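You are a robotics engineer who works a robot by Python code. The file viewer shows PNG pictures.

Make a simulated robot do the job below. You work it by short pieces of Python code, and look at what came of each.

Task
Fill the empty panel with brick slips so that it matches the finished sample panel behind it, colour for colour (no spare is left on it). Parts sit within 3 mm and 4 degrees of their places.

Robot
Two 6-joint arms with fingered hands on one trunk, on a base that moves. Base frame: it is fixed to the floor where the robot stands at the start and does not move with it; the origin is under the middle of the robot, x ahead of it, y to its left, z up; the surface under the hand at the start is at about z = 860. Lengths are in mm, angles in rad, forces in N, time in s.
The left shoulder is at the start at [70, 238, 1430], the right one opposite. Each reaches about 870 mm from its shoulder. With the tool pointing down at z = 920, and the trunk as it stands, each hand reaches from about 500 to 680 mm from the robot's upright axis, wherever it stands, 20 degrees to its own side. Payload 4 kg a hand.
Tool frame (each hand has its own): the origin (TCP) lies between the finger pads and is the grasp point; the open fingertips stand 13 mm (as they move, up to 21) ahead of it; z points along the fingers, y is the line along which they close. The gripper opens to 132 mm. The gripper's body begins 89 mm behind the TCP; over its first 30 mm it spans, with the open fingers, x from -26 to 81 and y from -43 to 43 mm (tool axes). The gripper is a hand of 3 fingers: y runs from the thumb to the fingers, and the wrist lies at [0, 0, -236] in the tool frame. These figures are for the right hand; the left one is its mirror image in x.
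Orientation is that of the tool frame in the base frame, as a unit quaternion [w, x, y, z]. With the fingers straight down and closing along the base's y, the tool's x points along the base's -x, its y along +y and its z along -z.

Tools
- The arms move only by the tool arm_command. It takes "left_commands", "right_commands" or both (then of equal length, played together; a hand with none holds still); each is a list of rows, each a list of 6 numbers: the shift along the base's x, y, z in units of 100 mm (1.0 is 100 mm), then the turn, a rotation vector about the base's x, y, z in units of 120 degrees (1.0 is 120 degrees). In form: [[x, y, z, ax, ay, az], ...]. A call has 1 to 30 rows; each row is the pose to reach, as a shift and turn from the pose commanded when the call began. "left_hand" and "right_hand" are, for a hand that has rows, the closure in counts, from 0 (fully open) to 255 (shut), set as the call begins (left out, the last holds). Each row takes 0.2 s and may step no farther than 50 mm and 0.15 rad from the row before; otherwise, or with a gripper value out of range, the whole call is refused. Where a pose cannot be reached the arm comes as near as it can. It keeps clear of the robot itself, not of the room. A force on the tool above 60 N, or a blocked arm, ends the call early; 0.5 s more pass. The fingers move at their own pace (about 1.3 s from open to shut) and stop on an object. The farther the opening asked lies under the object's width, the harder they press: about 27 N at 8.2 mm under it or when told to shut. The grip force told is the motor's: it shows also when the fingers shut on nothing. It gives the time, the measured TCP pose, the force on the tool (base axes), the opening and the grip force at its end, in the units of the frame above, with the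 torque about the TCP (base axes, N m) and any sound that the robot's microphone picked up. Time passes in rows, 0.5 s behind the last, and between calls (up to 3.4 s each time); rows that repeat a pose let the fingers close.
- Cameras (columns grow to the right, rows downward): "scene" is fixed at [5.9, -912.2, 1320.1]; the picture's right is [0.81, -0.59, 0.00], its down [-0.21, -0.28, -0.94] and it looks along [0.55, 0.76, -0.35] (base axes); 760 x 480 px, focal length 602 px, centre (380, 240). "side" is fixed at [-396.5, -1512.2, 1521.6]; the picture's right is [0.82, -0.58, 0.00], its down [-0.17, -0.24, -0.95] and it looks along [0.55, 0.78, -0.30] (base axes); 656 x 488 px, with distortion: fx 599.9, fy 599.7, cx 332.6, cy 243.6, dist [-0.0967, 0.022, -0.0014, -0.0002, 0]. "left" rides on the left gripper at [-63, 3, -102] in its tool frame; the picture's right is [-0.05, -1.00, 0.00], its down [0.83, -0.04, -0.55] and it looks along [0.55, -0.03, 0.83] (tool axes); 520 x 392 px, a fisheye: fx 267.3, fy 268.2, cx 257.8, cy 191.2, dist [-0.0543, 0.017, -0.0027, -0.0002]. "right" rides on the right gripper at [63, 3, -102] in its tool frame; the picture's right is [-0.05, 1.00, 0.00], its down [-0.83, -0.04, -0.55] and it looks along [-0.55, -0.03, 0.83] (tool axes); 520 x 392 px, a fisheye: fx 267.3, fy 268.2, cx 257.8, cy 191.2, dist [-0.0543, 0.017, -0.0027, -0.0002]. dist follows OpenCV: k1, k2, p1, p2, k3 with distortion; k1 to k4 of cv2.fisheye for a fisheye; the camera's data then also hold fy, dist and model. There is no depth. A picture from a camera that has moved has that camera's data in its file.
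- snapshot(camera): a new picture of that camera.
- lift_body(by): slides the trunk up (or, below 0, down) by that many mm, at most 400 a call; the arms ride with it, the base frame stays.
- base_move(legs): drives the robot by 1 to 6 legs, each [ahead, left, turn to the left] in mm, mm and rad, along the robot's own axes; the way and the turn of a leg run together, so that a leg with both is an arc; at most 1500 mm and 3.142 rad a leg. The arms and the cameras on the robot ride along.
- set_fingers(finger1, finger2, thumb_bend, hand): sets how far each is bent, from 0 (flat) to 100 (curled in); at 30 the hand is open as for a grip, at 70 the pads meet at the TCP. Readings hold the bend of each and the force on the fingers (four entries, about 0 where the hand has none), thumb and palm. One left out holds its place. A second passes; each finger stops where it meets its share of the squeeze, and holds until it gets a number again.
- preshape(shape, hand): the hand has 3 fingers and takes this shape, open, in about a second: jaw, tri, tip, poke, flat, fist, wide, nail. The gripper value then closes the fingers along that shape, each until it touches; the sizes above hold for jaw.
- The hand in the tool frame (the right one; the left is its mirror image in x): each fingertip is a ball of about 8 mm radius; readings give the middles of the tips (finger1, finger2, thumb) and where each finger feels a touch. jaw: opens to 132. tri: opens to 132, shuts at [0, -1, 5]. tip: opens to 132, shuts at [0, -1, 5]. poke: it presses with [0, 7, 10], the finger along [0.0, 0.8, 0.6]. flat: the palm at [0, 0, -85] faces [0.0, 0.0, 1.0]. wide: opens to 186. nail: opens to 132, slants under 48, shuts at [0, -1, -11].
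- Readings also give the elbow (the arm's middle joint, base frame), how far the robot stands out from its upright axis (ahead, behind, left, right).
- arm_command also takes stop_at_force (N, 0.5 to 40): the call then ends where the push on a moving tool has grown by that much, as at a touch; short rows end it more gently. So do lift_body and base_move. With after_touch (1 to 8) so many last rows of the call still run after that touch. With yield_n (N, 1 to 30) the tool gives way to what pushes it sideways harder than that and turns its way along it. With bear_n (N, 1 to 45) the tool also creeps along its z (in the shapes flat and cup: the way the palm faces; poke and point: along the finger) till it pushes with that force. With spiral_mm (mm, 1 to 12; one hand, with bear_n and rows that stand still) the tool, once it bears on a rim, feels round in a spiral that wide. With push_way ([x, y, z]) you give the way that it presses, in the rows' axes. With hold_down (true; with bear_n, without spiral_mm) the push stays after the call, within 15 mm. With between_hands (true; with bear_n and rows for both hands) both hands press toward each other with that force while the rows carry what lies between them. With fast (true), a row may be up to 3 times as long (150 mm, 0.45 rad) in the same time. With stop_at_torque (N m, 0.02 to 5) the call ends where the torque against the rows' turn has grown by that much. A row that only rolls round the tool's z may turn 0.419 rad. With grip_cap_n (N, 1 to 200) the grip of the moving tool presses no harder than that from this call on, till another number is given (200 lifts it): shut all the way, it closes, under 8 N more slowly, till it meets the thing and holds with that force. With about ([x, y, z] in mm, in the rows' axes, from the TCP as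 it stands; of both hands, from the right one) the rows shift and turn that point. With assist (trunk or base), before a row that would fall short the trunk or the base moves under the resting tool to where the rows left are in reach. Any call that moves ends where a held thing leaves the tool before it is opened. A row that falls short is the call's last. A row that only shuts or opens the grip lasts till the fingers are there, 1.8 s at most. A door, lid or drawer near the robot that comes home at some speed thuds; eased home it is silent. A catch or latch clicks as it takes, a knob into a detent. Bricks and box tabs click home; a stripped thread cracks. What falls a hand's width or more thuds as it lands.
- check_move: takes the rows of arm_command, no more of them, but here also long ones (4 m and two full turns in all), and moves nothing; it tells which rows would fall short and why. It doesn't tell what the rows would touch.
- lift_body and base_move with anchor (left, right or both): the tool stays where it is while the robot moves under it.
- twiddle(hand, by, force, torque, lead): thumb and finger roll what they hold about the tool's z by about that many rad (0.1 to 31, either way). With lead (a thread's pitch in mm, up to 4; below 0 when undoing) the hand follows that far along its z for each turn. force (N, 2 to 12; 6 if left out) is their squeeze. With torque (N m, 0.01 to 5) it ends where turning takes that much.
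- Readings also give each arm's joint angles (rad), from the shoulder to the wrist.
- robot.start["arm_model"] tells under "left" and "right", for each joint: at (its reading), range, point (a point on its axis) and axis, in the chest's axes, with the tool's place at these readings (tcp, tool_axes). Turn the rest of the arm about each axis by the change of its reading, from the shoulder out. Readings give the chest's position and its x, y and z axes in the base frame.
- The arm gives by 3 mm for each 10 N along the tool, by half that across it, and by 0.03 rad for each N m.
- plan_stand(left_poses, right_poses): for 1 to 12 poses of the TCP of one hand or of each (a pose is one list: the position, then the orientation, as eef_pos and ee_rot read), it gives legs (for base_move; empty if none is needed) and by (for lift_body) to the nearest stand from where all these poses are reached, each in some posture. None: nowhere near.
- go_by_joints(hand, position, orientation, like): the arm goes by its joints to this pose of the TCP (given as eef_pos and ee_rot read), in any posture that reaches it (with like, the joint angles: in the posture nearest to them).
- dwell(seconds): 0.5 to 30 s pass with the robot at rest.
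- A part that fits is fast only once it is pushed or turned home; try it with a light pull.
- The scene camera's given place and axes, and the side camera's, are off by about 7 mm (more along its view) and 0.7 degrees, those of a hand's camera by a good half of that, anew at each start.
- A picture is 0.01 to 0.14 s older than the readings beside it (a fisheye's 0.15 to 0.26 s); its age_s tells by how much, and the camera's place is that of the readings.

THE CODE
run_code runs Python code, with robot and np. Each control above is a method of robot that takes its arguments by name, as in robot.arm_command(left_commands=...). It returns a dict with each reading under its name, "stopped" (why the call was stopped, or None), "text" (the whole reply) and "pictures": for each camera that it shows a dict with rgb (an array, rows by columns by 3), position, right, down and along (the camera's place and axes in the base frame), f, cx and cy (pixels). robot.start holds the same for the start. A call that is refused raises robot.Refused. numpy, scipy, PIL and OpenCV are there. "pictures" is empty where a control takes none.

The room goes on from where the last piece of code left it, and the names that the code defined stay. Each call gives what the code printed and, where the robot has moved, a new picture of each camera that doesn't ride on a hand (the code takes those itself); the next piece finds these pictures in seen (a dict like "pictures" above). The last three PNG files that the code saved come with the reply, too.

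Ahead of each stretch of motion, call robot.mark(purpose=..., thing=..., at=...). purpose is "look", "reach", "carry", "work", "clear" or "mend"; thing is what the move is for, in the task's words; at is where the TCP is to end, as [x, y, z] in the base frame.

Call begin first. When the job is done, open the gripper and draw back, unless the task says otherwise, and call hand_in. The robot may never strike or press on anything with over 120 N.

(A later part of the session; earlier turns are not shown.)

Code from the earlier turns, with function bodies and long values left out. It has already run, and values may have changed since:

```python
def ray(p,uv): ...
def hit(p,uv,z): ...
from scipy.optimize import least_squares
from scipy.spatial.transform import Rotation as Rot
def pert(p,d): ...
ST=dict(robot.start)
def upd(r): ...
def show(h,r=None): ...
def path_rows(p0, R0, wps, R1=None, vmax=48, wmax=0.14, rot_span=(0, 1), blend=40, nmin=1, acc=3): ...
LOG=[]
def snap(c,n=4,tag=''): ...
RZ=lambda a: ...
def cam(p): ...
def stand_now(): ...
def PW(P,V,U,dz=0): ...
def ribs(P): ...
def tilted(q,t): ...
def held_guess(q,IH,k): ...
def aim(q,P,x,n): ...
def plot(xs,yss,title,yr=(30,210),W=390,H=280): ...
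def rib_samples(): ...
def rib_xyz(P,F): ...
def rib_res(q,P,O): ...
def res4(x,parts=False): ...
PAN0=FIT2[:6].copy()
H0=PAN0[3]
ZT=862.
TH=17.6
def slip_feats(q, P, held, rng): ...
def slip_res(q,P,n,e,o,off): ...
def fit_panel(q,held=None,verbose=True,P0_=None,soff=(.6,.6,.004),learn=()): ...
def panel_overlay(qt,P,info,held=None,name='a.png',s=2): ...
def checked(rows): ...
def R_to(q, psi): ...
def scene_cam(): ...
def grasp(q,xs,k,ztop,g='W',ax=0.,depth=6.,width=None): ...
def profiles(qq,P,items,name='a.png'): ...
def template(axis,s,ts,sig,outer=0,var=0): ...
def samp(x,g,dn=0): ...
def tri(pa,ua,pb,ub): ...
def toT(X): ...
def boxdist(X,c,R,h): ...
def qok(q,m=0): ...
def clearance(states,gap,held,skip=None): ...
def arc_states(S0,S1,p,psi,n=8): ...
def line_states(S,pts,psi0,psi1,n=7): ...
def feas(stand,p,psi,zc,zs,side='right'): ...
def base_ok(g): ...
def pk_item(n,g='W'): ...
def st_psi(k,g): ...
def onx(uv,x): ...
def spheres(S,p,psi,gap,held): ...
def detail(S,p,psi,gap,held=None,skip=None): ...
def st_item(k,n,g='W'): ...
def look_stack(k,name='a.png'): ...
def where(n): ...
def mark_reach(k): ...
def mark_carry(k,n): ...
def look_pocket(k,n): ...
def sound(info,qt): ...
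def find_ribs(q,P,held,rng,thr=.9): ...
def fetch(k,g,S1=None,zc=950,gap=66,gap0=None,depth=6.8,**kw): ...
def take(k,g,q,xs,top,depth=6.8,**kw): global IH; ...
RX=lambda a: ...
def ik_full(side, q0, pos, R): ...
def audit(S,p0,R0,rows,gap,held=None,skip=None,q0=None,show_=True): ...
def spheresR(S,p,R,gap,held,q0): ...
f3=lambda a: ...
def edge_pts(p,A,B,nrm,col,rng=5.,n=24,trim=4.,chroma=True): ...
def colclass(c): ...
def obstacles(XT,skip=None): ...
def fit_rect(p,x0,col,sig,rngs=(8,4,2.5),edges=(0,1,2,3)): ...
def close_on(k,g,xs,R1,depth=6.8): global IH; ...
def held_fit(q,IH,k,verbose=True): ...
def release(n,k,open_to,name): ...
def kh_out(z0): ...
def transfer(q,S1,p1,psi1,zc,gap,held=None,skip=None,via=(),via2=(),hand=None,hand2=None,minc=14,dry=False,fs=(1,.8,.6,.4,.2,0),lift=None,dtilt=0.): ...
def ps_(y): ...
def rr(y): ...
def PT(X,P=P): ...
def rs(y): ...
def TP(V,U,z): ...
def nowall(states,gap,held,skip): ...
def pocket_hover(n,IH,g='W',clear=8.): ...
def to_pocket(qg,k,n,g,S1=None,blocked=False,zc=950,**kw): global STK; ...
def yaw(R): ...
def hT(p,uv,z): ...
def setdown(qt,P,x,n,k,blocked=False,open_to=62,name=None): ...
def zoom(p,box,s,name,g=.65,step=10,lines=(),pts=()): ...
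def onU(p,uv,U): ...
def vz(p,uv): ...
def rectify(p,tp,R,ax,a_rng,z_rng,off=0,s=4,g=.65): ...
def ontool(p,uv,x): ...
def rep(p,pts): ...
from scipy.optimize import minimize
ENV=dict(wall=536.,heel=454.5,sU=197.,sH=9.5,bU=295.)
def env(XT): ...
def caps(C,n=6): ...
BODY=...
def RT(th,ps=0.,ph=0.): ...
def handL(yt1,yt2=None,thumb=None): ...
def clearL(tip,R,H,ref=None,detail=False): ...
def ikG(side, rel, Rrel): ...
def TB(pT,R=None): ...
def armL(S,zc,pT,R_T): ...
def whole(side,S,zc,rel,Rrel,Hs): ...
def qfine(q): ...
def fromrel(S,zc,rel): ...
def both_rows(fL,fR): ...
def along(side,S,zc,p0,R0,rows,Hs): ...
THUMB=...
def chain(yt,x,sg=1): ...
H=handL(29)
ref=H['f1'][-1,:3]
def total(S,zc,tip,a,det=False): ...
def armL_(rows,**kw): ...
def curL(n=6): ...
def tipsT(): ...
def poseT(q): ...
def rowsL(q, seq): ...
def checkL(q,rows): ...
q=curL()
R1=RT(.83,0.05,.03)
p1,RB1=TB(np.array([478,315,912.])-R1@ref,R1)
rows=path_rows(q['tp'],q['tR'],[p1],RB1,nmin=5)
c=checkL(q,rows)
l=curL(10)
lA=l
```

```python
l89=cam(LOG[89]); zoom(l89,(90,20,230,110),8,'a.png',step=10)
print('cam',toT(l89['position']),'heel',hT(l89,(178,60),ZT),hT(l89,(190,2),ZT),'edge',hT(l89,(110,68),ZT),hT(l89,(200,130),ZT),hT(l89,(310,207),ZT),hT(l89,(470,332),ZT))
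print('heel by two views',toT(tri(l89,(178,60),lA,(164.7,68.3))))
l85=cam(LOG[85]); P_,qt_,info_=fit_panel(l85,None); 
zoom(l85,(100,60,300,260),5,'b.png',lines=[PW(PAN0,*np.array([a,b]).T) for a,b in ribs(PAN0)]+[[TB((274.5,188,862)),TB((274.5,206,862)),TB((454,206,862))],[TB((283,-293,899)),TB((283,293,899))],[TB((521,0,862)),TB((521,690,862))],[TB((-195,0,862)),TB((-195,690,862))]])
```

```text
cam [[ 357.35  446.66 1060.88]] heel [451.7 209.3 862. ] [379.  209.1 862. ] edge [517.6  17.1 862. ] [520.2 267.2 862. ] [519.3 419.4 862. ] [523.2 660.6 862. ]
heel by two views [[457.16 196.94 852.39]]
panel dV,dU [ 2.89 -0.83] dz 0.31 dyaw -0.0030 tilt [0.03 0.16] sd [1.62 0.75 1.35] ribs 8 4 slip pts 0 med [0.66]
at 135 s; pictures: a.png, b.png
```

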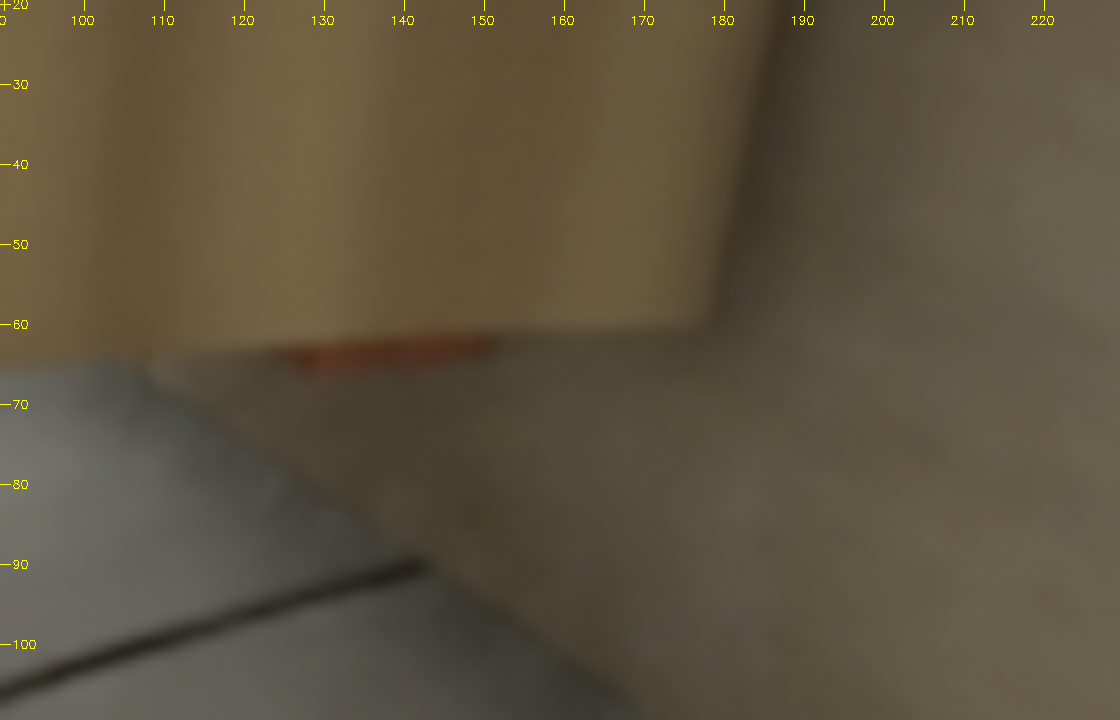

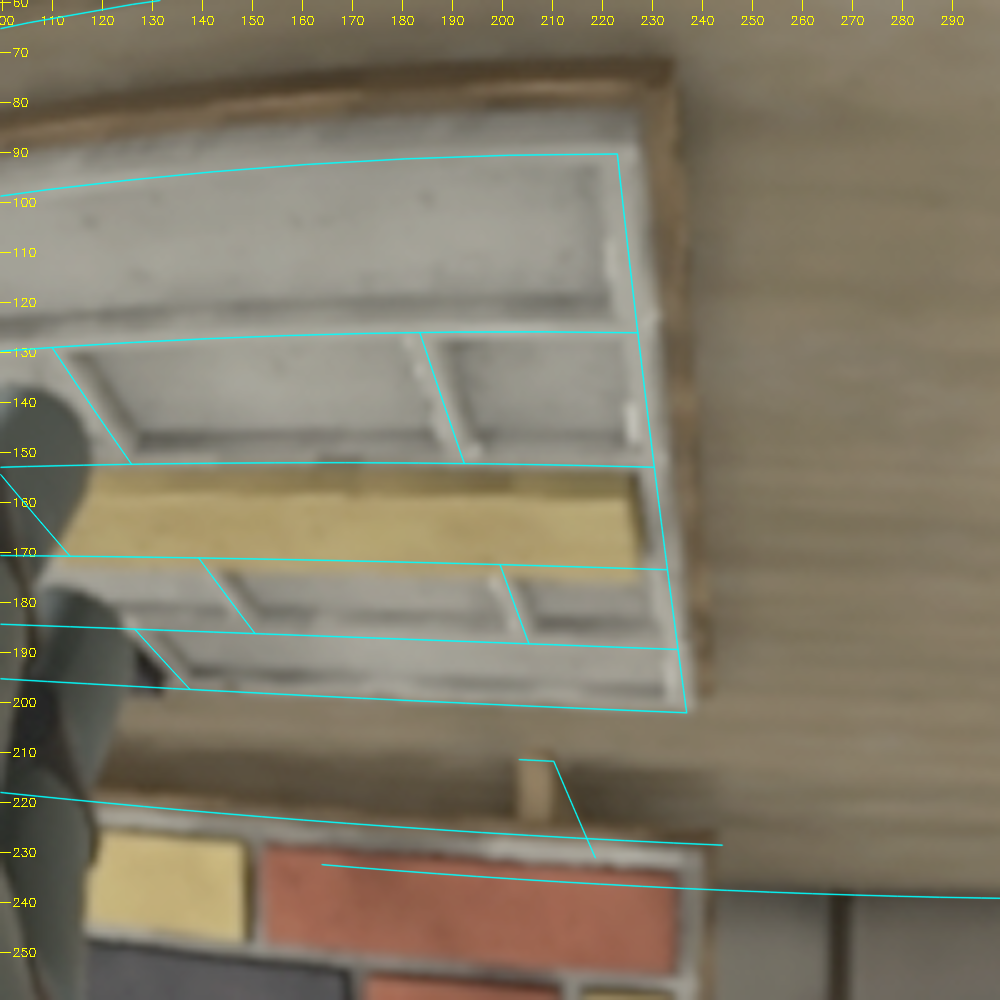

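```python
ENV.update(sU=198.5,heel=454.5)
S=stand_now(); zc=ST['chest position'][2]
for th in (.8,.85,.9):
    o=minimize(lambda v:np.log(np.exp(-total(S,zc,(461.5,124,886),(th,*v))/1.).sum()),(.1,-.04),method='Nelder-Mead'); print(th,o.x.round(3),*total(S,zc,(461.5,124,886),(th,*o.x),True))
```

```text
0.8 [ 0.06 -0.07] [ 0.79  0.21  0.    0.83  0.89 -1.42 -1.38] {'body/support': 7.8, 'wrist/wall': 8.5, 'thumb/table': 8.6, 'f1/support': 9.2, 'f1/table': 16.0, 'thumb/support': 16.8, 'f2/table': 17.0, 'body/wall': 19.6} {'sample': 23.7, 'wall': 38.2}
0.85 [ 0.15 -0.06] [ 0.81  0.2   0.    0.84  0.83 -1.44 -1.43] {'body/support': 7.6, 'wrist/wall': 8.4, 'f1/support': 9.2, 'thumb/table': 13.3, 'f1/table': 16.0, 'body/wall': 17.5, 'f2/table': 18.4} {'sample': 15.8, 'wall': 37.9}
0.9 [ 0.25 -0.04] [ 0.83  0.18  0.    0.84  0.76 -1.46 -1.5 ] {'body/support': 7.3, 'wrist/wall': 8.1, 'f1/support': 9.5, 'body/wall': 14.9, 'f1/table': 16.0, 'thumb/table': 18.2, 'f2/table': 19.7} {'sample': 7.2, 'wall': 37.6}
at 135 s; pictures: none, as the robot has not moved
```

```python
RI=RT(.83,.11,-.06)
q=curL(); p1,RB1=TB(np.array([464,178,891.5])-RI@ref,RI); pm=TB(np.array([468,235,897.])-RI@ref)
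rows=path_rows(q['tp'],q['tR'],[pm,p1],RB1,nmin=6,vmax=36,rot_span=(.1,1)); c=checkL(q,rows); assert min(c.values())>6
armL_(rows); l=curL(8); zoom(l,(0,0,520,392),2,'a.png',step=20)
```

```text
clear {'f1/support': 5.2, 'wrist/wall': 6.0, 'body/wall': 14.9, 'thumb/table': 16.8} q [ 0.58  0.31  0.    0.95  0.95 -1.53 -1.41] [ 0.73  0.59  0.    1.09  1.2  -1.5  -1.32]
Traceback (most recent call last):
  File "code112", line 3, in <module>
    rows=path_rows(q['tp'],q['tR'],[pm,p1],RB1,nmin=6,vmax=36,rot_span=(.1,1)); c=checkL(q,rows); assert min(c.values())>6
                                                                                                         ^^^^^^^^^^^^^^^^^
AssertionError
at 135 s; pictures: scene, side
```

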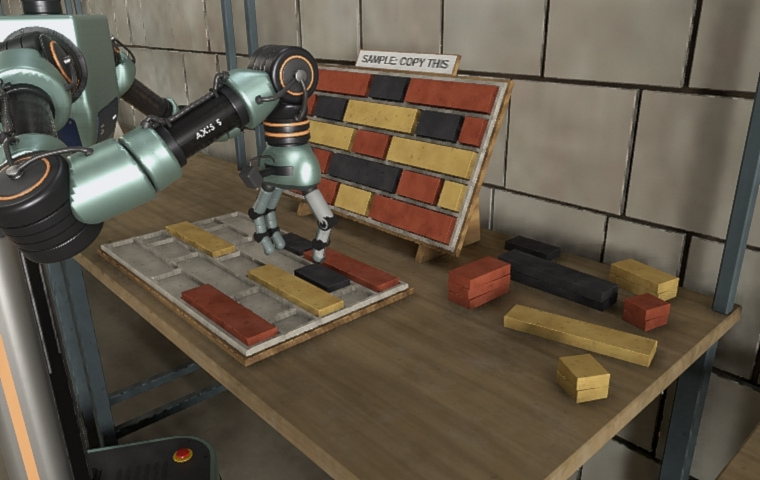

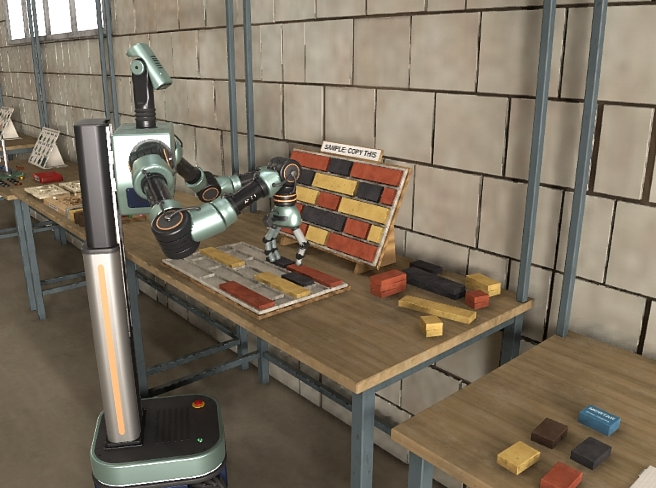

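```python
R2=RT(.83,.08,-.01)
q=curL(); p1,RB1=TB(np.array([470,174,893.])-R2@ref,R2); pm=TB(np.array([473,235,899.])-R2@ref)
rows=path_rows(q['tp'],q['tR'],[pm,p1],RB1,nmin=6,vmax=36,rot_span=(.1,1)); c=checkL(q,rows); assert min(c.values())>7
armL_(rows); l=curL(8); zoom(l,(0,0,520,392),2,'a.png',step=20)
```

```text
clear {'wrist/wall': 8.4, 'f1/support': 11.6, 'body/wall': 14.8, 'thumb/table': 18.0} q [ 0.58  0.31  0.    0.98  0.93 -1.53 -1.32] [ 0.72  0.6   0.    1.09  1.2  -1.47 -1.3 ]
left t 136.5 pos [872.4 338.3 877.9] yaw -1.587 tilt [  68.44 -674.24] F [-0.7, -0.4, -0.6] T [0.01, -0.03, -0.01] gap 27.7 grip 0.1 q [0.696, 0.309, 0.0, 1.028, 0.941, -1.484, -1.304] stop None
tips [[-11.9, 29.1, 4.6], [11.4, 29.4, 4.2], [-0.8, 27.7, -35.8]] ff [0.0, 0.1, 0.0, 0.0, 0.1, 0.0] f1 at [468.  173.4 893.4] f2 [491.1 171.8 895.3]
at 136 s; pictures: scene, side, a.png
```

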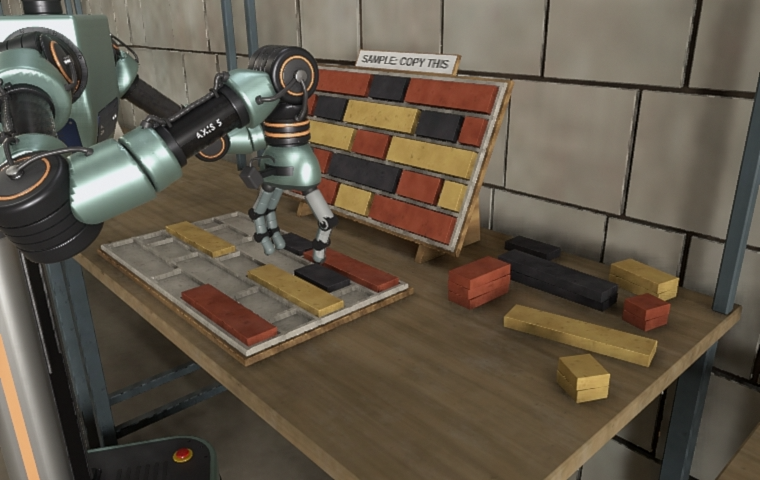

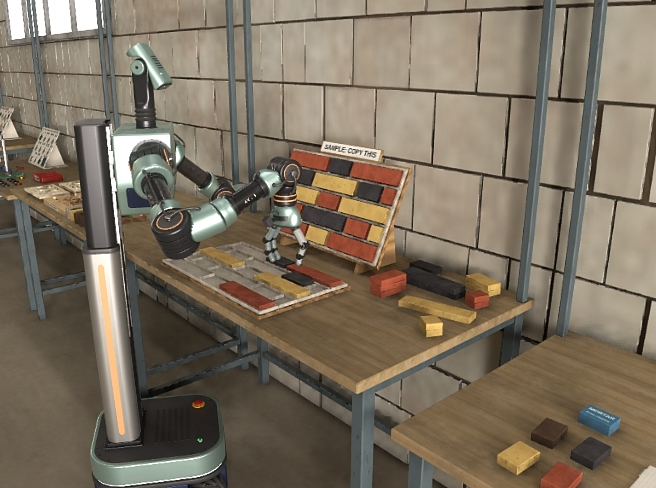

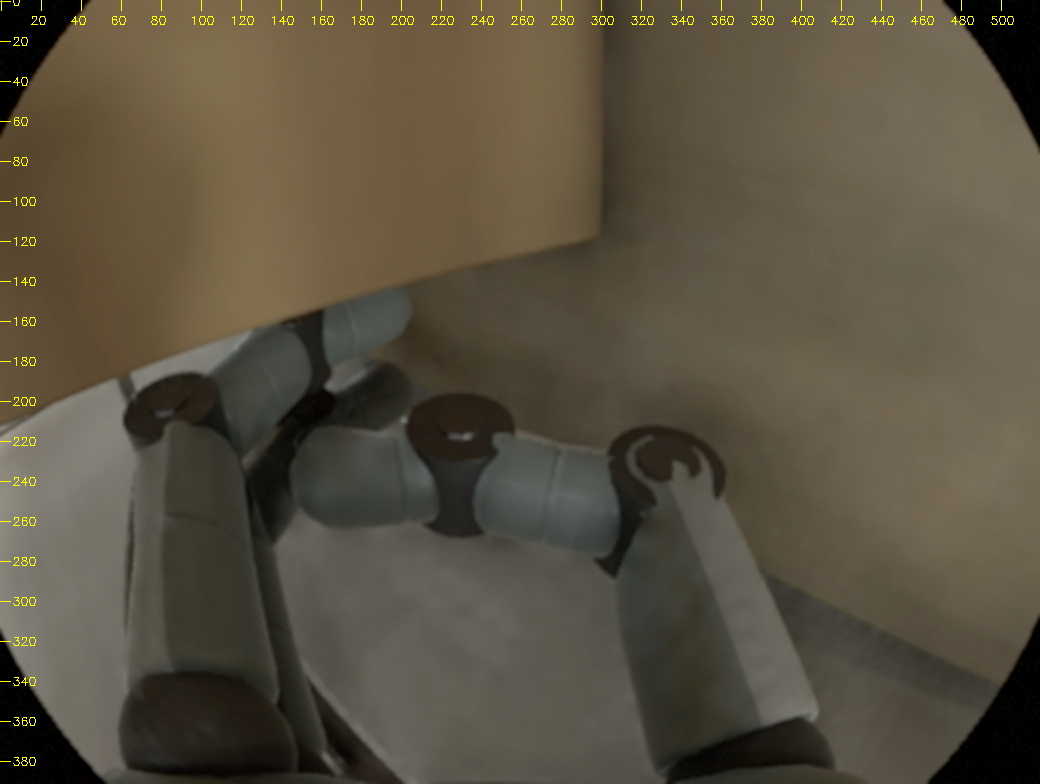

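```python
def locate(l,heel=None,base=(),edge=(),back=()):
    def rs(y):
        c=pert(l,np.r_[RZ(H0)@y[:3],y[3:6]]); r=[]
        for uv in base: r.append((toT(hit(c,uv,ZT))[0,1]-208)/.7)
        for uv in back: r.append((toT(hit(c,uv,ZT))[0,0]-520.8)/.7)
        o=toT(c['position'])[0]
        for uv in edge:
            d=RZ(-H0)@ray(c,uv)[0]; X=o+d*(208-o[1])/d[1]; r.append((X[0]-454.5+.116*(X[2]-ZT))/.7)
        return np.r_[r,y[:3]/2.5,y[3:]/.006]
    s=least_squares(rs,np.zeros(6),x_scale=[1,1,1,.003,.003,.003]); print('true minus read (V,U,z)',s.x[:3].round(1),'rot',(s.x[3:]*1000).round(1),'res',s.fun[:-6].round(1)); return s.x
print(hT(l,(299.5,117),ZT),hT(l,(301,5),ZT),hT(l,(385,288),ZT),hT(l,(495,343),ZT),[onU(l,uv,208) for uv in [(200,139),(120,166),(60,188),(2,213)]])
y=locate(l,base=[(299.5,117),(301,5)],edge=[(299.5,117),(200,139),(120,166),(60,188),(2,213)],back=[(385,288),(495,343)])
y=locate(lA,base=[(164.7,68.3),(163.5,5)],edge=[(164.7,68.3),(120,73.5),(85,78.3),(40,88),(2,98.5)],back=[(80,92),(143,126),(205,160),(300,211),(490,318)])
```

```text
[452.7 211.6 862. ] [406.9 212.1 862. ] [519.  267.2 862. ] [520.3 338.7 862. ] [array([448.5, 208. , 907.6]), array([446.3, 208. , 932.9]), array([444.4, 208. , 949.6]), array([442.5, 208. , 966.3])]
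true minus read (V,U,z) [ 1.  -2.9  0.4] rot [-4.1 -1.2  4. ] res [-0.   0.5 -0.3  0.6 -0.4 -0.9  0.2  0.3  0.4]
true minus read (V,U,z) [-1.4 -2.   0.5] rot [-5.1  2.4  0.6] res [ 0.4 -0.2  0.3 -0.2  0.2 -0.8  1.  -0.5  0.6 -0.   0.  -0.4]
at 136 s; pictures: none, as the robot has not moved
```

```python
ENV.update(sU=201.5,heel=453.8)
q=curL(); print(tipsT()[0])
Rm=RT(.83,.095,-.035)
seq=[((465,168,891.8),Rm),((463,160,891.),RI),((462.3,150,891.),RI),((461.6,139,891.),RI),((461,128,891.),RI)]
rows=rowsL(q,seq); c=checkL(q,rows); assert min(c.values())>6
r=armL_(rows,stop_at_force=8); print(ST['left_touch'] if 'left_touch' in r else 'no touch'); l=curL(8); zoom(l,(0,0,520,392),2,'a.png',step=20)
```

```text
[467.97 173.41 893.37]
clear {'wrist/wall': 7.0, 'f1/support': 7.4, 'body/support': 8.5, 'thumb/table': 16.3, 'body/wall': 17.2, 'thumb/support': 19.4, 'arm/sample': 21.7} q [ 0.72  0.21  0.    0.87  0.86 -1.48 -1.4 ] [ 0.79  0.29  0.    0.97  0.93 -1.45 -1.36]
left t 138.8 pos [875.3 289.7 877. ] yaw -1.669 tilt [  31.96 -674.13] F [0.4, 2.5, 1.0] T [-0.06, 0.03, 0.02] gap 27.7 grip 0.7 q [0.791, 0.213, 0.0, 0.89, 0.859, -1.463, -1.377] stop None
tips [[-12.5, 26.7, 5.5], [11.4, 29.4, 4.2], [-0.8, 27.7, -35.8]] ff [1.6, 0.1, 0.0, 0.0, 0.0, 0.1] f1 at [462.7 127.3 889. ] f2 [485.9 122.9 893.5]
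[[-9.6, 34.2, 8.4], None, None]
at 139 s; pictures: scene, side, a.png
```

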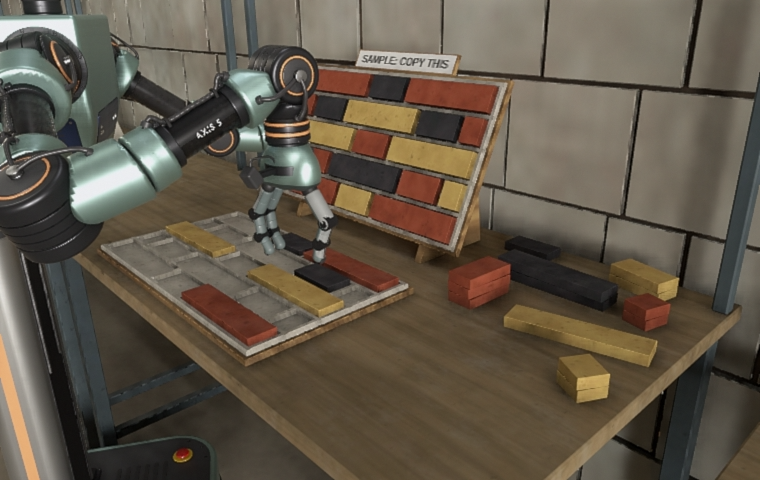

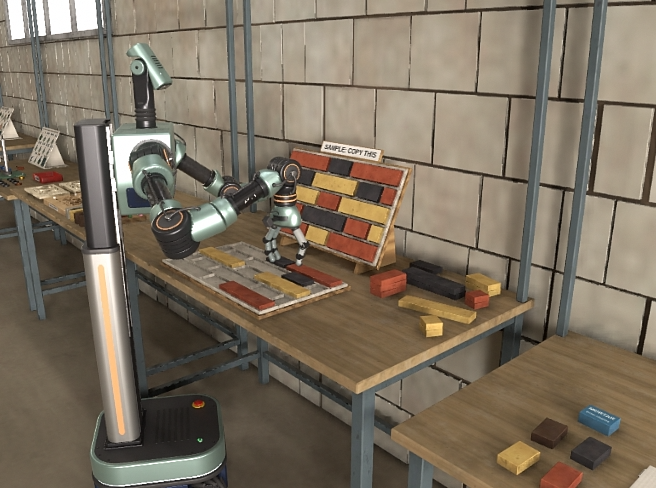

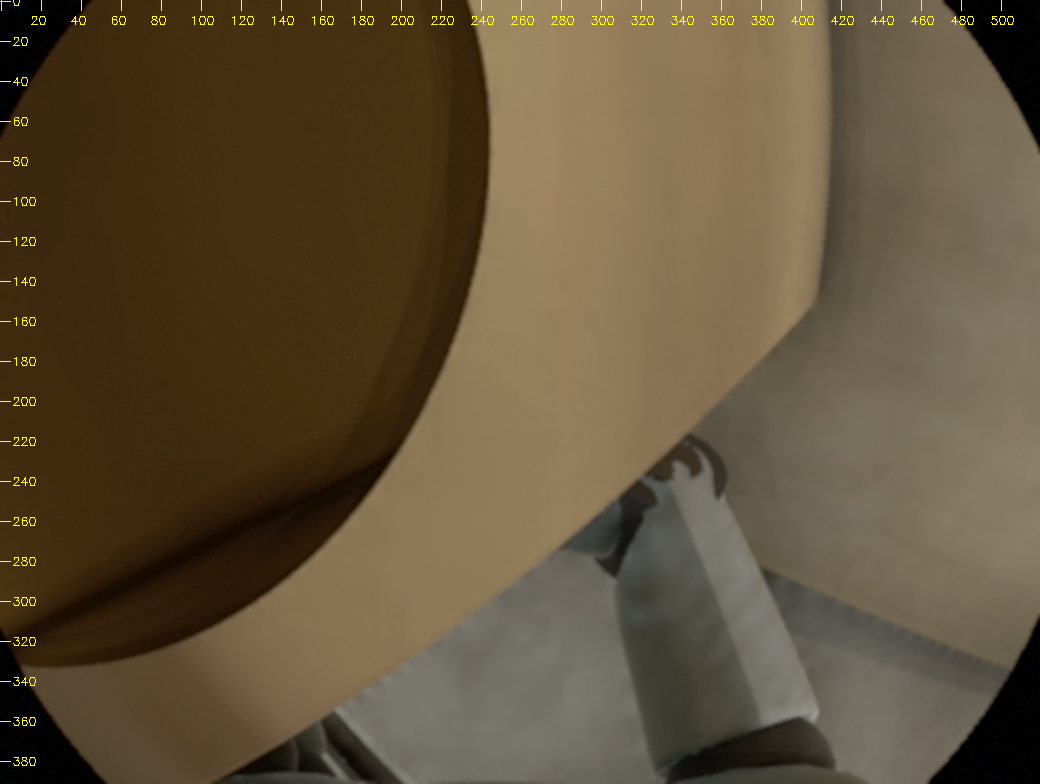

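```python
d=lambda V,U,z:np.r_[RZ(H0)@np.array([V,U,z])/100,0,0,0]
rows=[d(0,5,-1),d(0,6,-4.5),d(0,6,-8),d(0,6,-11.5)]
q=curL(); c=checkL(q,np.array(rows))
r=armL_(rows,stop_at_force=7); print(ST['left_touch'] if 'left_touch' in r else 'no touch', toT(np.array(ST['left_eef_pos'])),ST['left_bend'])
```

```text
clear {'thumb/table': 5.2, 'wrist/wall': 6.8, 'body/support': 9.2, 'f1/table': 9.9, 'f1/support': 10.2, 'f2/table': 11.6, 'body/wall': 17.2, 'arm/sample': 24.8} q [ 0.79  0.22  0.    0.83  0.86 -1.45 -1.42] [ 0.8   0.22  0.    0.86  0.87 -1.43 -1.4 ]
left t 140.8 pos [873.3 296.1 870.5] yaw -1.669 tilt [  29.71 -682.02] F [-0.4, -1.1, 3.4] T [-0.09, 0.06, 0.0] gap 28.1 grip 1.9 q [0.782, 0.225, 0.0, 0.876, 0.885, -1.45, -1.401] stop stopped in row 4 (left hand): the force on the tool changed by as much as was asked; the commanded pose now lies on the row's line, as far along as the tool got
TEXT ["stopped in row 4 (left hand): the force on the tool changed by as much as was asked; the commanded pose now lies on the row's line, as far along as the tool got"]
tips [[-12.2, 28.5, 5.1], [11.4, 29.4, 4.2], [-0.8, 27.7, -35.8]] ff [3.7, 0.1, 0.0, 0.0, 0.0, 0.0] f1 at [462.5 132.9 884.9] f2 [485.7 129.5 887.9]
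[[-15.7, 28.1, 13.2], None, None] [[478.76 155.23 870.5 ]] [58.0, 57.0, 100.0]
at 141 s; pictures: scene, side
```

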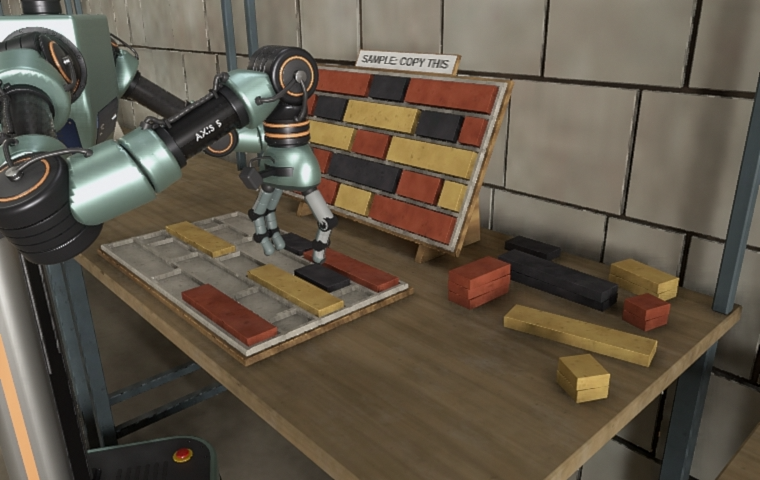

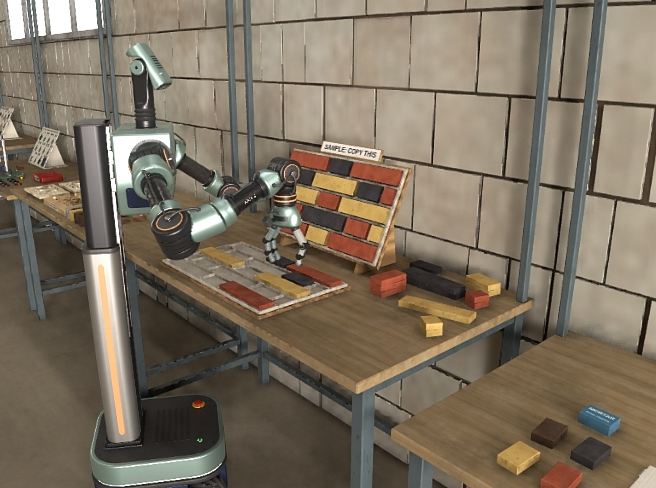

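```python
r=armL_([d(0,0,-2.5),d(0,0,-5)]); print(ST['left_touch'] if 'left_touch' in r else 'no touch', toT(np.array(ST['left_eef_pos'])),ST['left_bend'])
```

```text
left t 141.7 pos [874.3 298.8 870.2] yaw -1.671 tilt [  28.98 -682.04] F [0.8, 4.4, 10.2] T [-0.4, 0.23, -0.06] gap 29.5 grip 5.6 q [0.785, 0.227, 0.0, 0.867, 0.883, -1.45, -1.407] stop None
tips [[-11.5, 30.3, 7.5], [11.4, 29.4, 4.2], [-0.8, 27.7, -35.8]] ff [11.1, 0.1, 0.1, 0.0, 0.0, 0.1] f1 at [463.4 132.1 884.4] f2 [486.3 131.8 887.8]
[[-15.9, 29.8, 16.2], None, None] [[480.05 157.8  870.2 ]] [56.0, 57.0, 100.0]
at 142 s; pictures: scene, side
```

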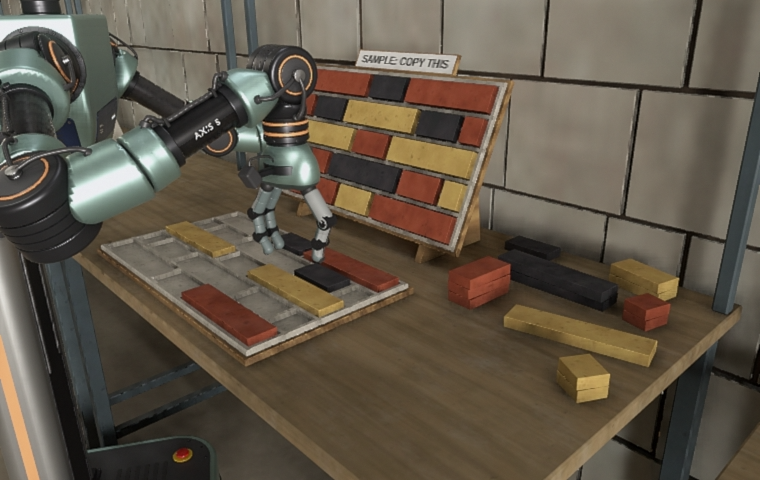

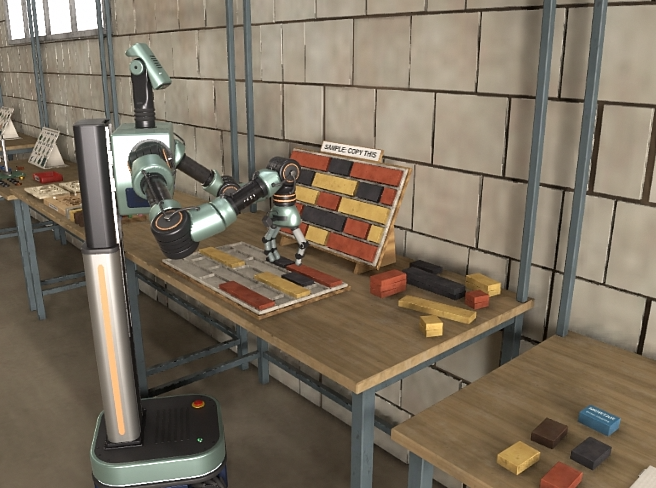

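```python
q=curL(); pT,R_T=poseT(q); t0=pT+R_T@ref; print(t0)
seq=[(t0+[f*28,g*15,-1.2*min(1,3*f)],RZ(f*.15)@R_T) for f,g in [(.08,.25),(.24,.45),(.45,.62),(.66,.78),(.86,.9),(1,1)]]
rows=rowsL(q,seq); c=checkL(q,rows); assert min(c.values())>5
r=armL_(rows); print(ST['left_touch'] if 'left_touch' in r else 'no touch', toT(np.array(ST['left_eef_pos'])),ST['left_bend'],'F table axes',RZ(-H0)@ST['left_force'])
l=curL(8); zoom(l,(0,0,520,392),2,'a.png',step=20)
```

```text
[463.2  135.19 885.67]
clear {'wrist/wall': 5.4, 'body/wall': 6.4, 'thumb/table': 9.0, 'f1/support': 11.9, 'body/support': 12.5, 'f2/wall': 12.7, 'f1/table': 14.5, 'f2/table': 16.2} q [ 0.77  0.23  0.    0.84  0.88 -1.43 -1.42] [ 0.79  0.26  0.    0.87  0.89 -1.36 -1.31]
left t 143.4 pos [894.  315.3 860.8] yaw -1.520 tilt [ 129.97 -662.48] F [-0.8, 0.2, 0.3] T [0.02, -0.02, -0.02] gap 25.9 grip 0.0 q [0.75, 0.251, 0.0, 0.902, 0.867, -1.363, -1.297] stop None
tips [[-11.8, 19.2, 1.6], [11.4, 29.4, 4.2], [-0.8, 27.7, -35.8]] ff [0.0, 0.0, 0.0, 0.1, 0.0, 0.1] f1 at [489.6 156.8 871.8] f2 [512.5 147.7 878.4]
no touch [[501.42 172.07 860.8 ]] [65.0, 57.0, 100.0] F table axes [-0.77  0.29  0.3 ]
at 143 s; pictures: scene, side, a.png
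```

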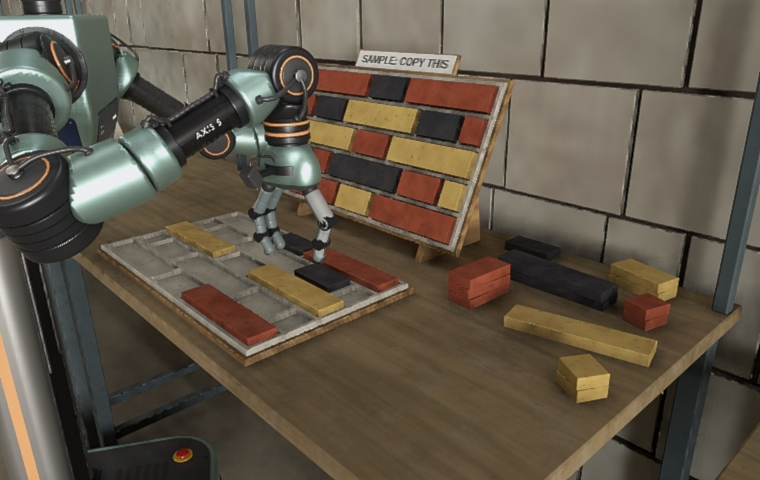

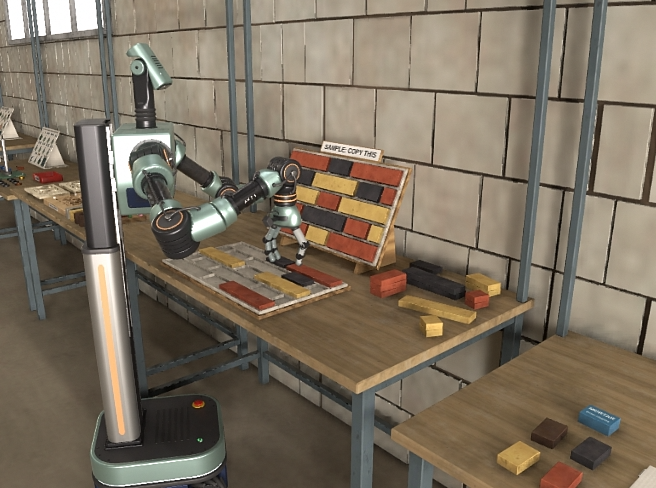

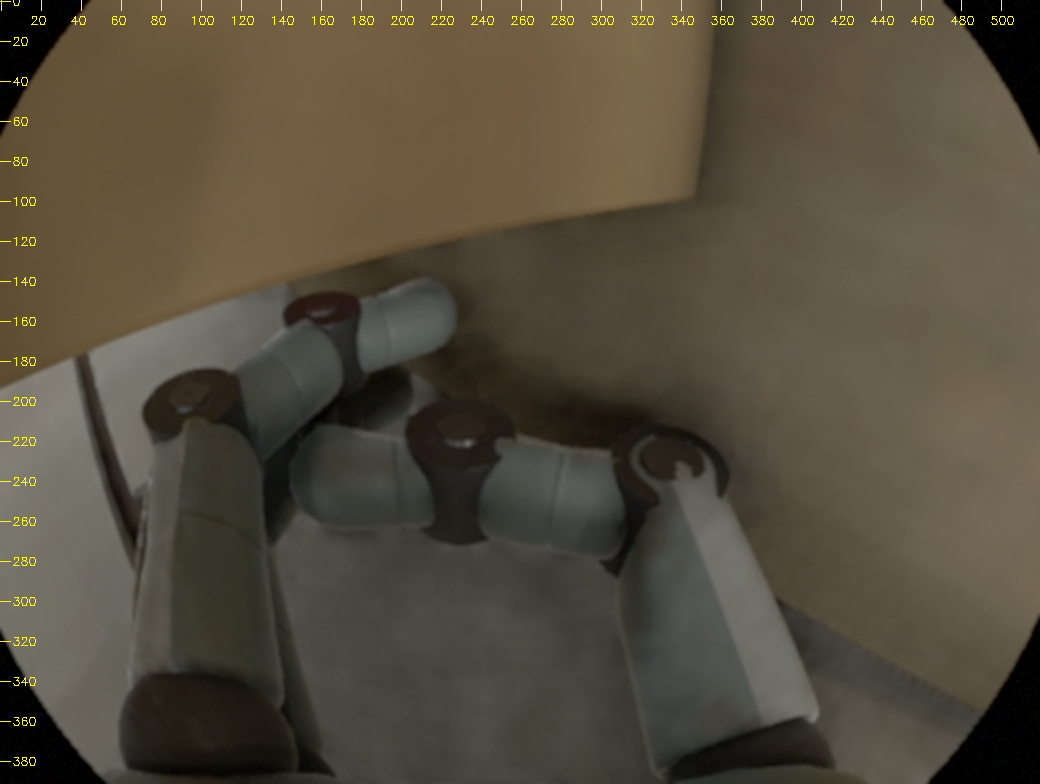

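```python
robot.mark(purpose='mend',thing='long red brick slips behind the sample panel',at=TB((492,235,890)).round(0).tolist())
r=upd(robot.set_fingers(finger1=0,finger2=0,hand='left')); print(ST['left_fingertips'],ST['left_bend'],ST['left_finger forces'],ST['left_force'])
assert max(ST['left_finger forces'])<2
q=curL(); R3=RT(.83,.05,.06); p1,RB1=TB(np.array([483,218,905.])-R3@ref,R3)
rows=path_rows(q['tp'],q['tR'],[q['tp']+[0,8,18],p1],RB1,nmin=5,blend=[14]); c=checkL(q,rows); assert min(c.values())>3
armL_(rows); print(ST['left_bend']); l=curL(10); zoom(l,(0,0,520,392),2,'a.png',step=20)
```

```text
[[-12.4, 75.6, 0.2], [12.0, 83.5, -3.3], [-0.1, 27.6, -39.4]] [29.0, 22.0, 100.0] [0.0, 0.1, 0.0, 0.0, 0.0, 0.0] [-0.5, -0.2, -0.2]
clear {'wrist/wall': 6.1, 'body/wall': 7.6, 'thumb/table': 9.3, 'f2/wall': 13.9, 'f1/table': 14.2, 'f2/table': 15.7} q [ 0.66  0.26  0.    0.89  0.87 -1.48 -1.3 ] [ 0.76  0.41  0.    1.07  1.01 -1.37 -1.23]
left t 146.1 pos [879.4 386.4 892.5] yaw -1.466 tilt [ 115.35 -663.57] F [-0.2, -0.4, -0.2] T [-0.01, 0.0, -0.02] gap 64.9 grip 0.0 q [0.646, 0.414, 0.0, 1.115, 1.016, -1.491, -1.197] stop None
tips [[-11.9, 103.1, -13.0], [12.1, 102.3, -12.8], [0.0, 27.6, -35.9]] ff [0.0, 0.0, 0.1, 0.0, 0.0, 0.1] f1 at [481.2 175.4 970.6] f2 [505.2 176.5 970.8]
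[0.0, 0.0, 99.0]
at 146 s; pictures: scene, side, a.png
```

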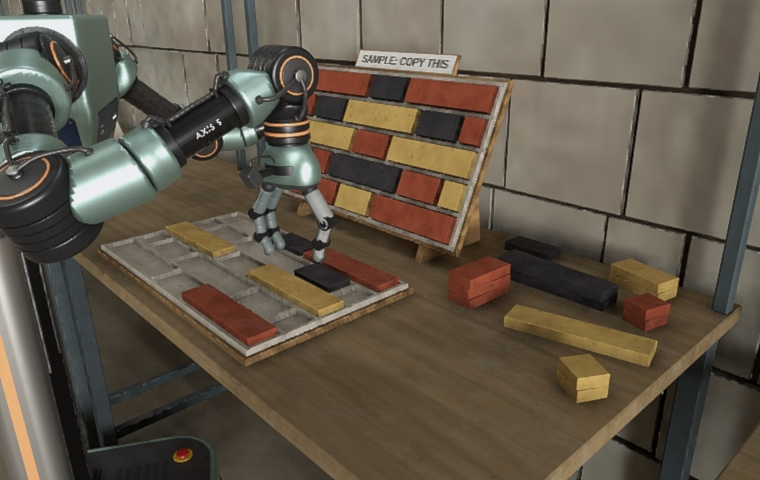

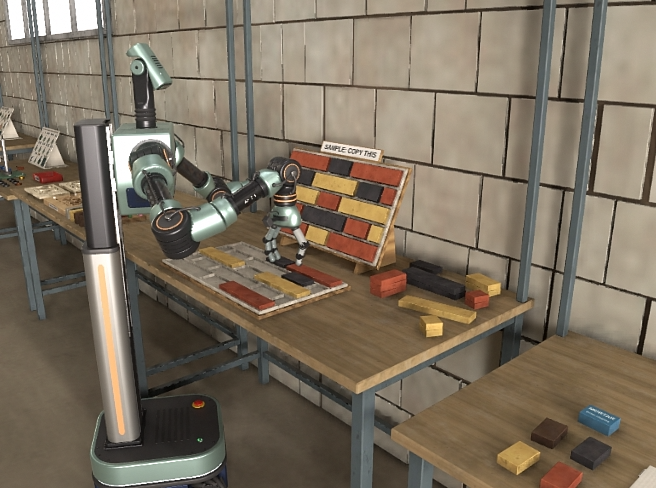

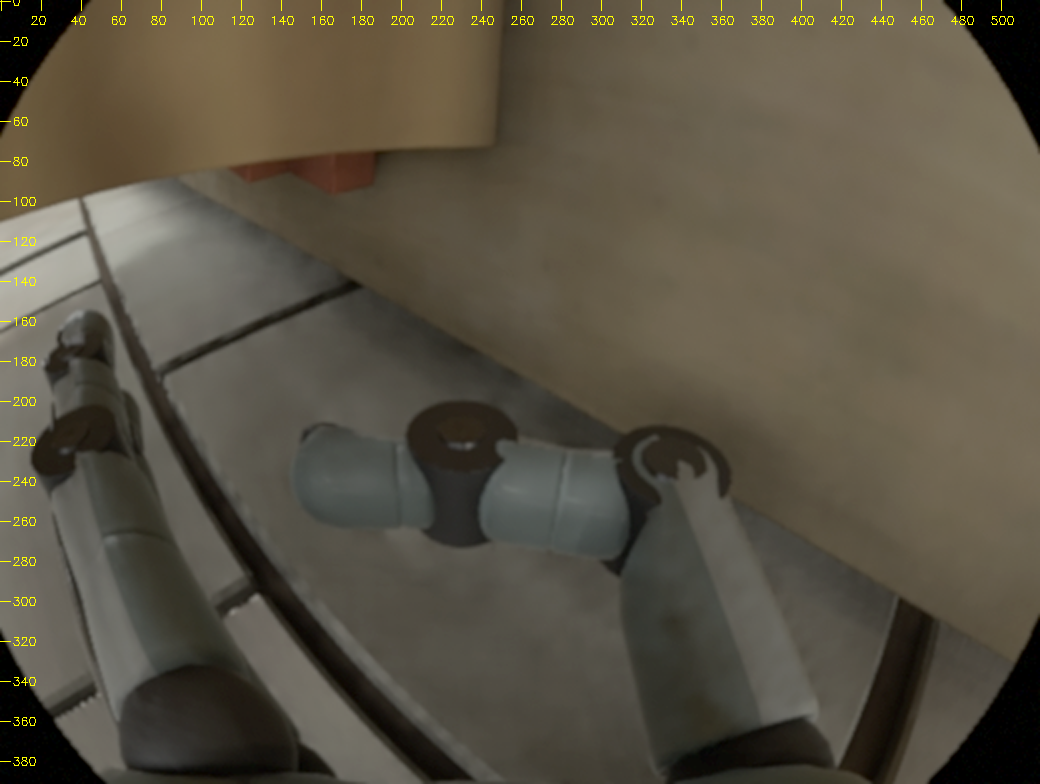

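```python
lC=l; zoom(l,(0,60,210,260),5,'a.png',step=10)
y=locate(l,base=[(247.5,72),(251,3)],edge=[(247.5,72),(188,75),(115,83),(40,98),(2,109)],back=[(90,90),(178,141),(305,213),(449,297),(500,326)])
print('heel',hT(l,(247.5,72),ZT),'B top corner',hT(l,(166,96.5),ZT+TH),'B bottom',hT(l,(186,91.5),ZT),'T top corner',hT(l,(123,90.5),ZT+2*TH),'T bottom',hT(l,(145,85.5),ZT+TH))
print(ontool(l,(40,217),-23.5),ontool(l,(37,176),-22.5))
```

```text
true minus read (V,U,z) [ 0.8 -1.6  0.3] rot [-1.9  0.4  0.6] res [ 0.4 -0.2 -0.8  1.6  0.3  0.1 -1.1 -0.6  0.5  0.4 -0.1 -0.5]
heel [453.1 210.5 862. ] B top corner [474.7 152.6 879.6] B bottom [475.4 150.8 862. ] T top corner [471.3 115.3 897.2] T bottom [471.4 118.8 879.6]
[-23.5  58.5 -59.2] [-22.5  80.9 -36.6]
at 146 s; pictures: a.png
```

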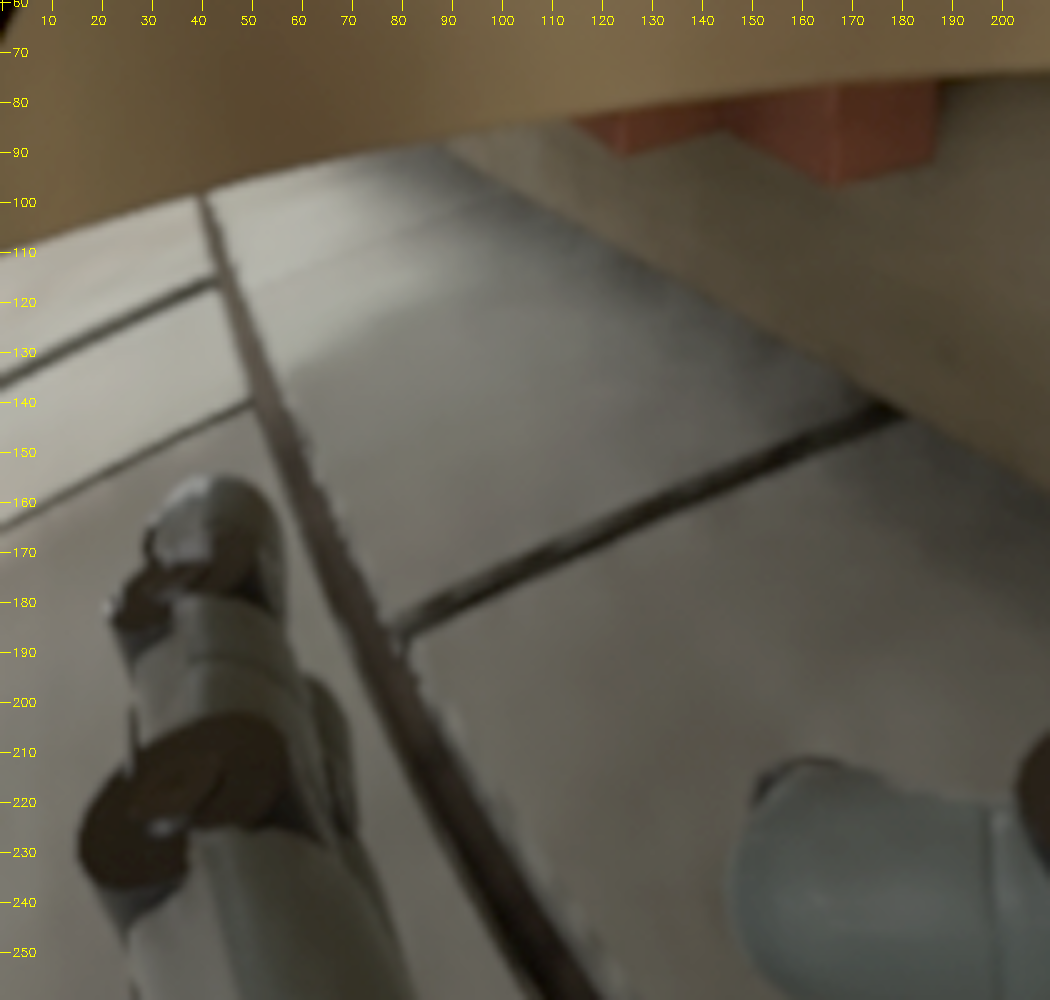

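```python
FB={0:[(61,-57),(83.5,-34),(103,-13)],20:[(59,-55),(76,-28),(86,-4)],30:[(57,-53),(69,-23),(74.5,2)],'flat':[(33,-43),(38,-12),(42,14)]}
def hand2(b):
    c=FB[b]; ch=lambda x:np.array([(x,26,-94,12.5),(x,*c[0],11.5),(x,*c[1],10),(x,*c[2],8)],float)
    return {'f1':caps(ch(-12)),'f2':caps(ch(12)),'thumb':caps(THUMB),'body':BODY,'wrist':np.array([(0,0,-236,40.)])}
S=stand_now()
for b in FB:
    H=hand2(b); ref=H['f1'][-1,:3]; dl=np.r_[0,np.array(FB[b][2])-FB[b][1]]; dl=dl/np.linalg.norm(dl)
    for zc in (1242,1190):
      for tip in [(462,137,884),(492,150,884)]:
        o=min((minimize(lambda v:np.log(np.exp(-total(S,zc,tip,v)/1.).sum()),x0,method='Nelder-Mead') for x0 in [(1.2,0,0),(.8,.1,0),(1.2,.4,.3)]),key=lambda o:o.fun)
        q_,c1,c2=total(S,zc,tip,o.x,True); print(b,zc,tip,o.x.round(2),'link angle %.0f'%np.degrees(np.arcsin(-(RT(*o.x)@dl)[2])),q_[[3,5]],{k:v for k,v in c1.items() if v<13},c2)
```

```text
0 1242 (462, 137, 884) [1.22 0.75 0.46] link angle 31 [ 1.02 -1.51] {'thumb/table': 9.1, 'f1/support': 9.1, 'body/wall': 9.8} {'sample': 7.2}
0 1242 (492, 150, 884) [1.33 0.33 0.37] link angle 34 [ 0.98 -1.6 ] {'thumb/table': 10.7, 'f2/wall': 12.1, 'body/wall': 12.6} {'sample': 11.3}
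0 1190 (462, 137, 884) [1.28 0.53 0.29] link angle 32 [ 1.05 -1.69] {'thumb/table': 8.0, 'body/wall': 9.5, 'f1/support': 9.8} {'sample': 8.4}
0 1190 (492, 150, 884) [1.34 0.31 0.36] link angle 34 [ 1.07 -1.74] {'thumb/table': 11.8, 'f2/wall': 12.1} {'sample': 12.4}
20 1242 (462, 137, 884) [1.17 0.5  0.21] link angle 46 [ 0.96 -1.52] {'f1/support': 9.0, 'body/wall': 10.0, 'thumb/table': 10.0} {'sample': 10.1}
20 1242 (492, 150, 884) [1.23 0.36 0.38] link angle 49 [ 1.02 -1.55] {'f2/wall': 12.2} {'sample': 13.7}
20 1190 (462, 137, 884) [1.21 0.34 0.11] link angle 47 [ 1.03 -1.69] {'f1/support': 9.8, 'thumb/table': 10.6, 'body/wall': 11.2, 'wrist/wall': 11.6} {'sample': 10.7}
20 1190 (492, 150, 884) [1.24 0.3  0.36] link angle 49 [ 1.12 -1.69] {'f2/wall': 12.2} {'sample': 14.4}
30 1242 (462, 137, 884) [1.13 0.32 0.08] link angle 53 [ 0.93 -1.54] {'f1/support': 9.6, 'wrist/wall': 11.2, 'body/wall': 11.5, 'thumb/table': 12.1} {'sample': 12.1}
30 1242 (492, 150, 884) [1.16 0.36 0.38] link angle 54 [ 1.07 -1.51] {'f2/wall': 12.3} {'sample': 15.6}
30 1190 (462, 137, 884) [1.15 0.32 0.08] link angle 54 [ 1.03 -1.68] {'f1/support': 9.8, 'wrist/wall': 11.2, 'body/wall': 11.7} {'sample': 12.3, 'wall': 39.9}
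30 1190 (492, 150, 884) [1.01 0.81 0.68] link angle 48 [ 1.33 -1.47] {} {'sample': 16.5, 'table': 26.1}
flat 1242 (462, 137, 884) [ 1.02 -0.08 -0.09] link angle 50 [ 0.94 -1.58] {'f1/support': 9.8, 'wrist/wall': 10.6, 'body/support': 11.1} {'sample': 13.3}
flat 1242 (492, 150, 884) [0.8  0.62 0.4 ] link angle 39 [ 1.19 -1.24] {} {}
flat 1190 (462, 137, 884) [ 1.04 -0.03 -0.08] link angle 51 [ 1.04 -1.7 ] {'f1/support': 10.0, 'wrist/wall': 10.7, 'body/support': 10.9} {'sample': 13.0, 'wall': 39.4}
flat 1190 (492, 150, 884) [0.8  0.62 0.4 ] link angle 39 [ 1.29 -1.35] {} {'table': 25.5}
at 146 s; pictures: none, as the robot has not moved
```

```python
H=hand2(0); ref=H['f1'][-1,:3]; zc=ST['chest position'][2]
o=minimize(lambda v:np.log(np.exp(-total(S,zc,(462.5,138,883),v)/1.).sum()),(1.22,.75,.46),method='Nelder-Mead'); aI=o.x; RI=RT(*aI); print(aI,total(S,zc,(462.5,138,883),aI,True))
q=curL(); pT,R_T=poseT(q); t0=pT+R_T@ref; print(t0); rv=Rot.from_matrix(RI@R_T.T).as_rotvec(); print(np.linalg.norm(rv))
tgt=np.array([463,139,896.]); f=np.array([.07,.21,.39,.57,.74,.88,.96,1])
fv=np.array([0,.05,.15,.3,.52,.76,.93,1])
seq=[(t0+(tgt-t0)*[b,a**1.5,a],Rot.from_rotvec(rv*a).as_matrix()@R_T) for a,b in zip(f,fv)]
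rows=rowsL(q,seq); c=checkL(q,rows); print(np.linalg.norm(np.diff(np.r_[[np.zeros(6)],rows],axis=0)[:,3:],axis=1).max()*np.radians(120))
```

```text
[1.2  0.82 0.51] (array([ 0.73,  0.2 ,  0.  ,  1.04,  0.38, -1.49, -1.48]), {'thumb/table': 8.4, 'f1/support': 9.1, 'body/wall': 9.3, 'f1/table': 13.0, 'thumb/wall': 13.4, 'f2/table': 19.4}, {'sample': 8.7})
[481.14 175.47 970.57]
0.5745973787351785
clear {'body/wall': 3.4, 'arm/sample': 7.4, 'wrist/wall': 8.9, 'f1/support': 11.1, 'thumb/wall': 12.0, 'f2/wall': 17.0} q [ 0.67  0.2   0.    1.05  0.38 -1.52 -1.47] [ 0.74  0.4   0.    1.08  0.97 -1.49 -1.24]
0.10342752817233222
at 146 s; pictures: scene, side
```

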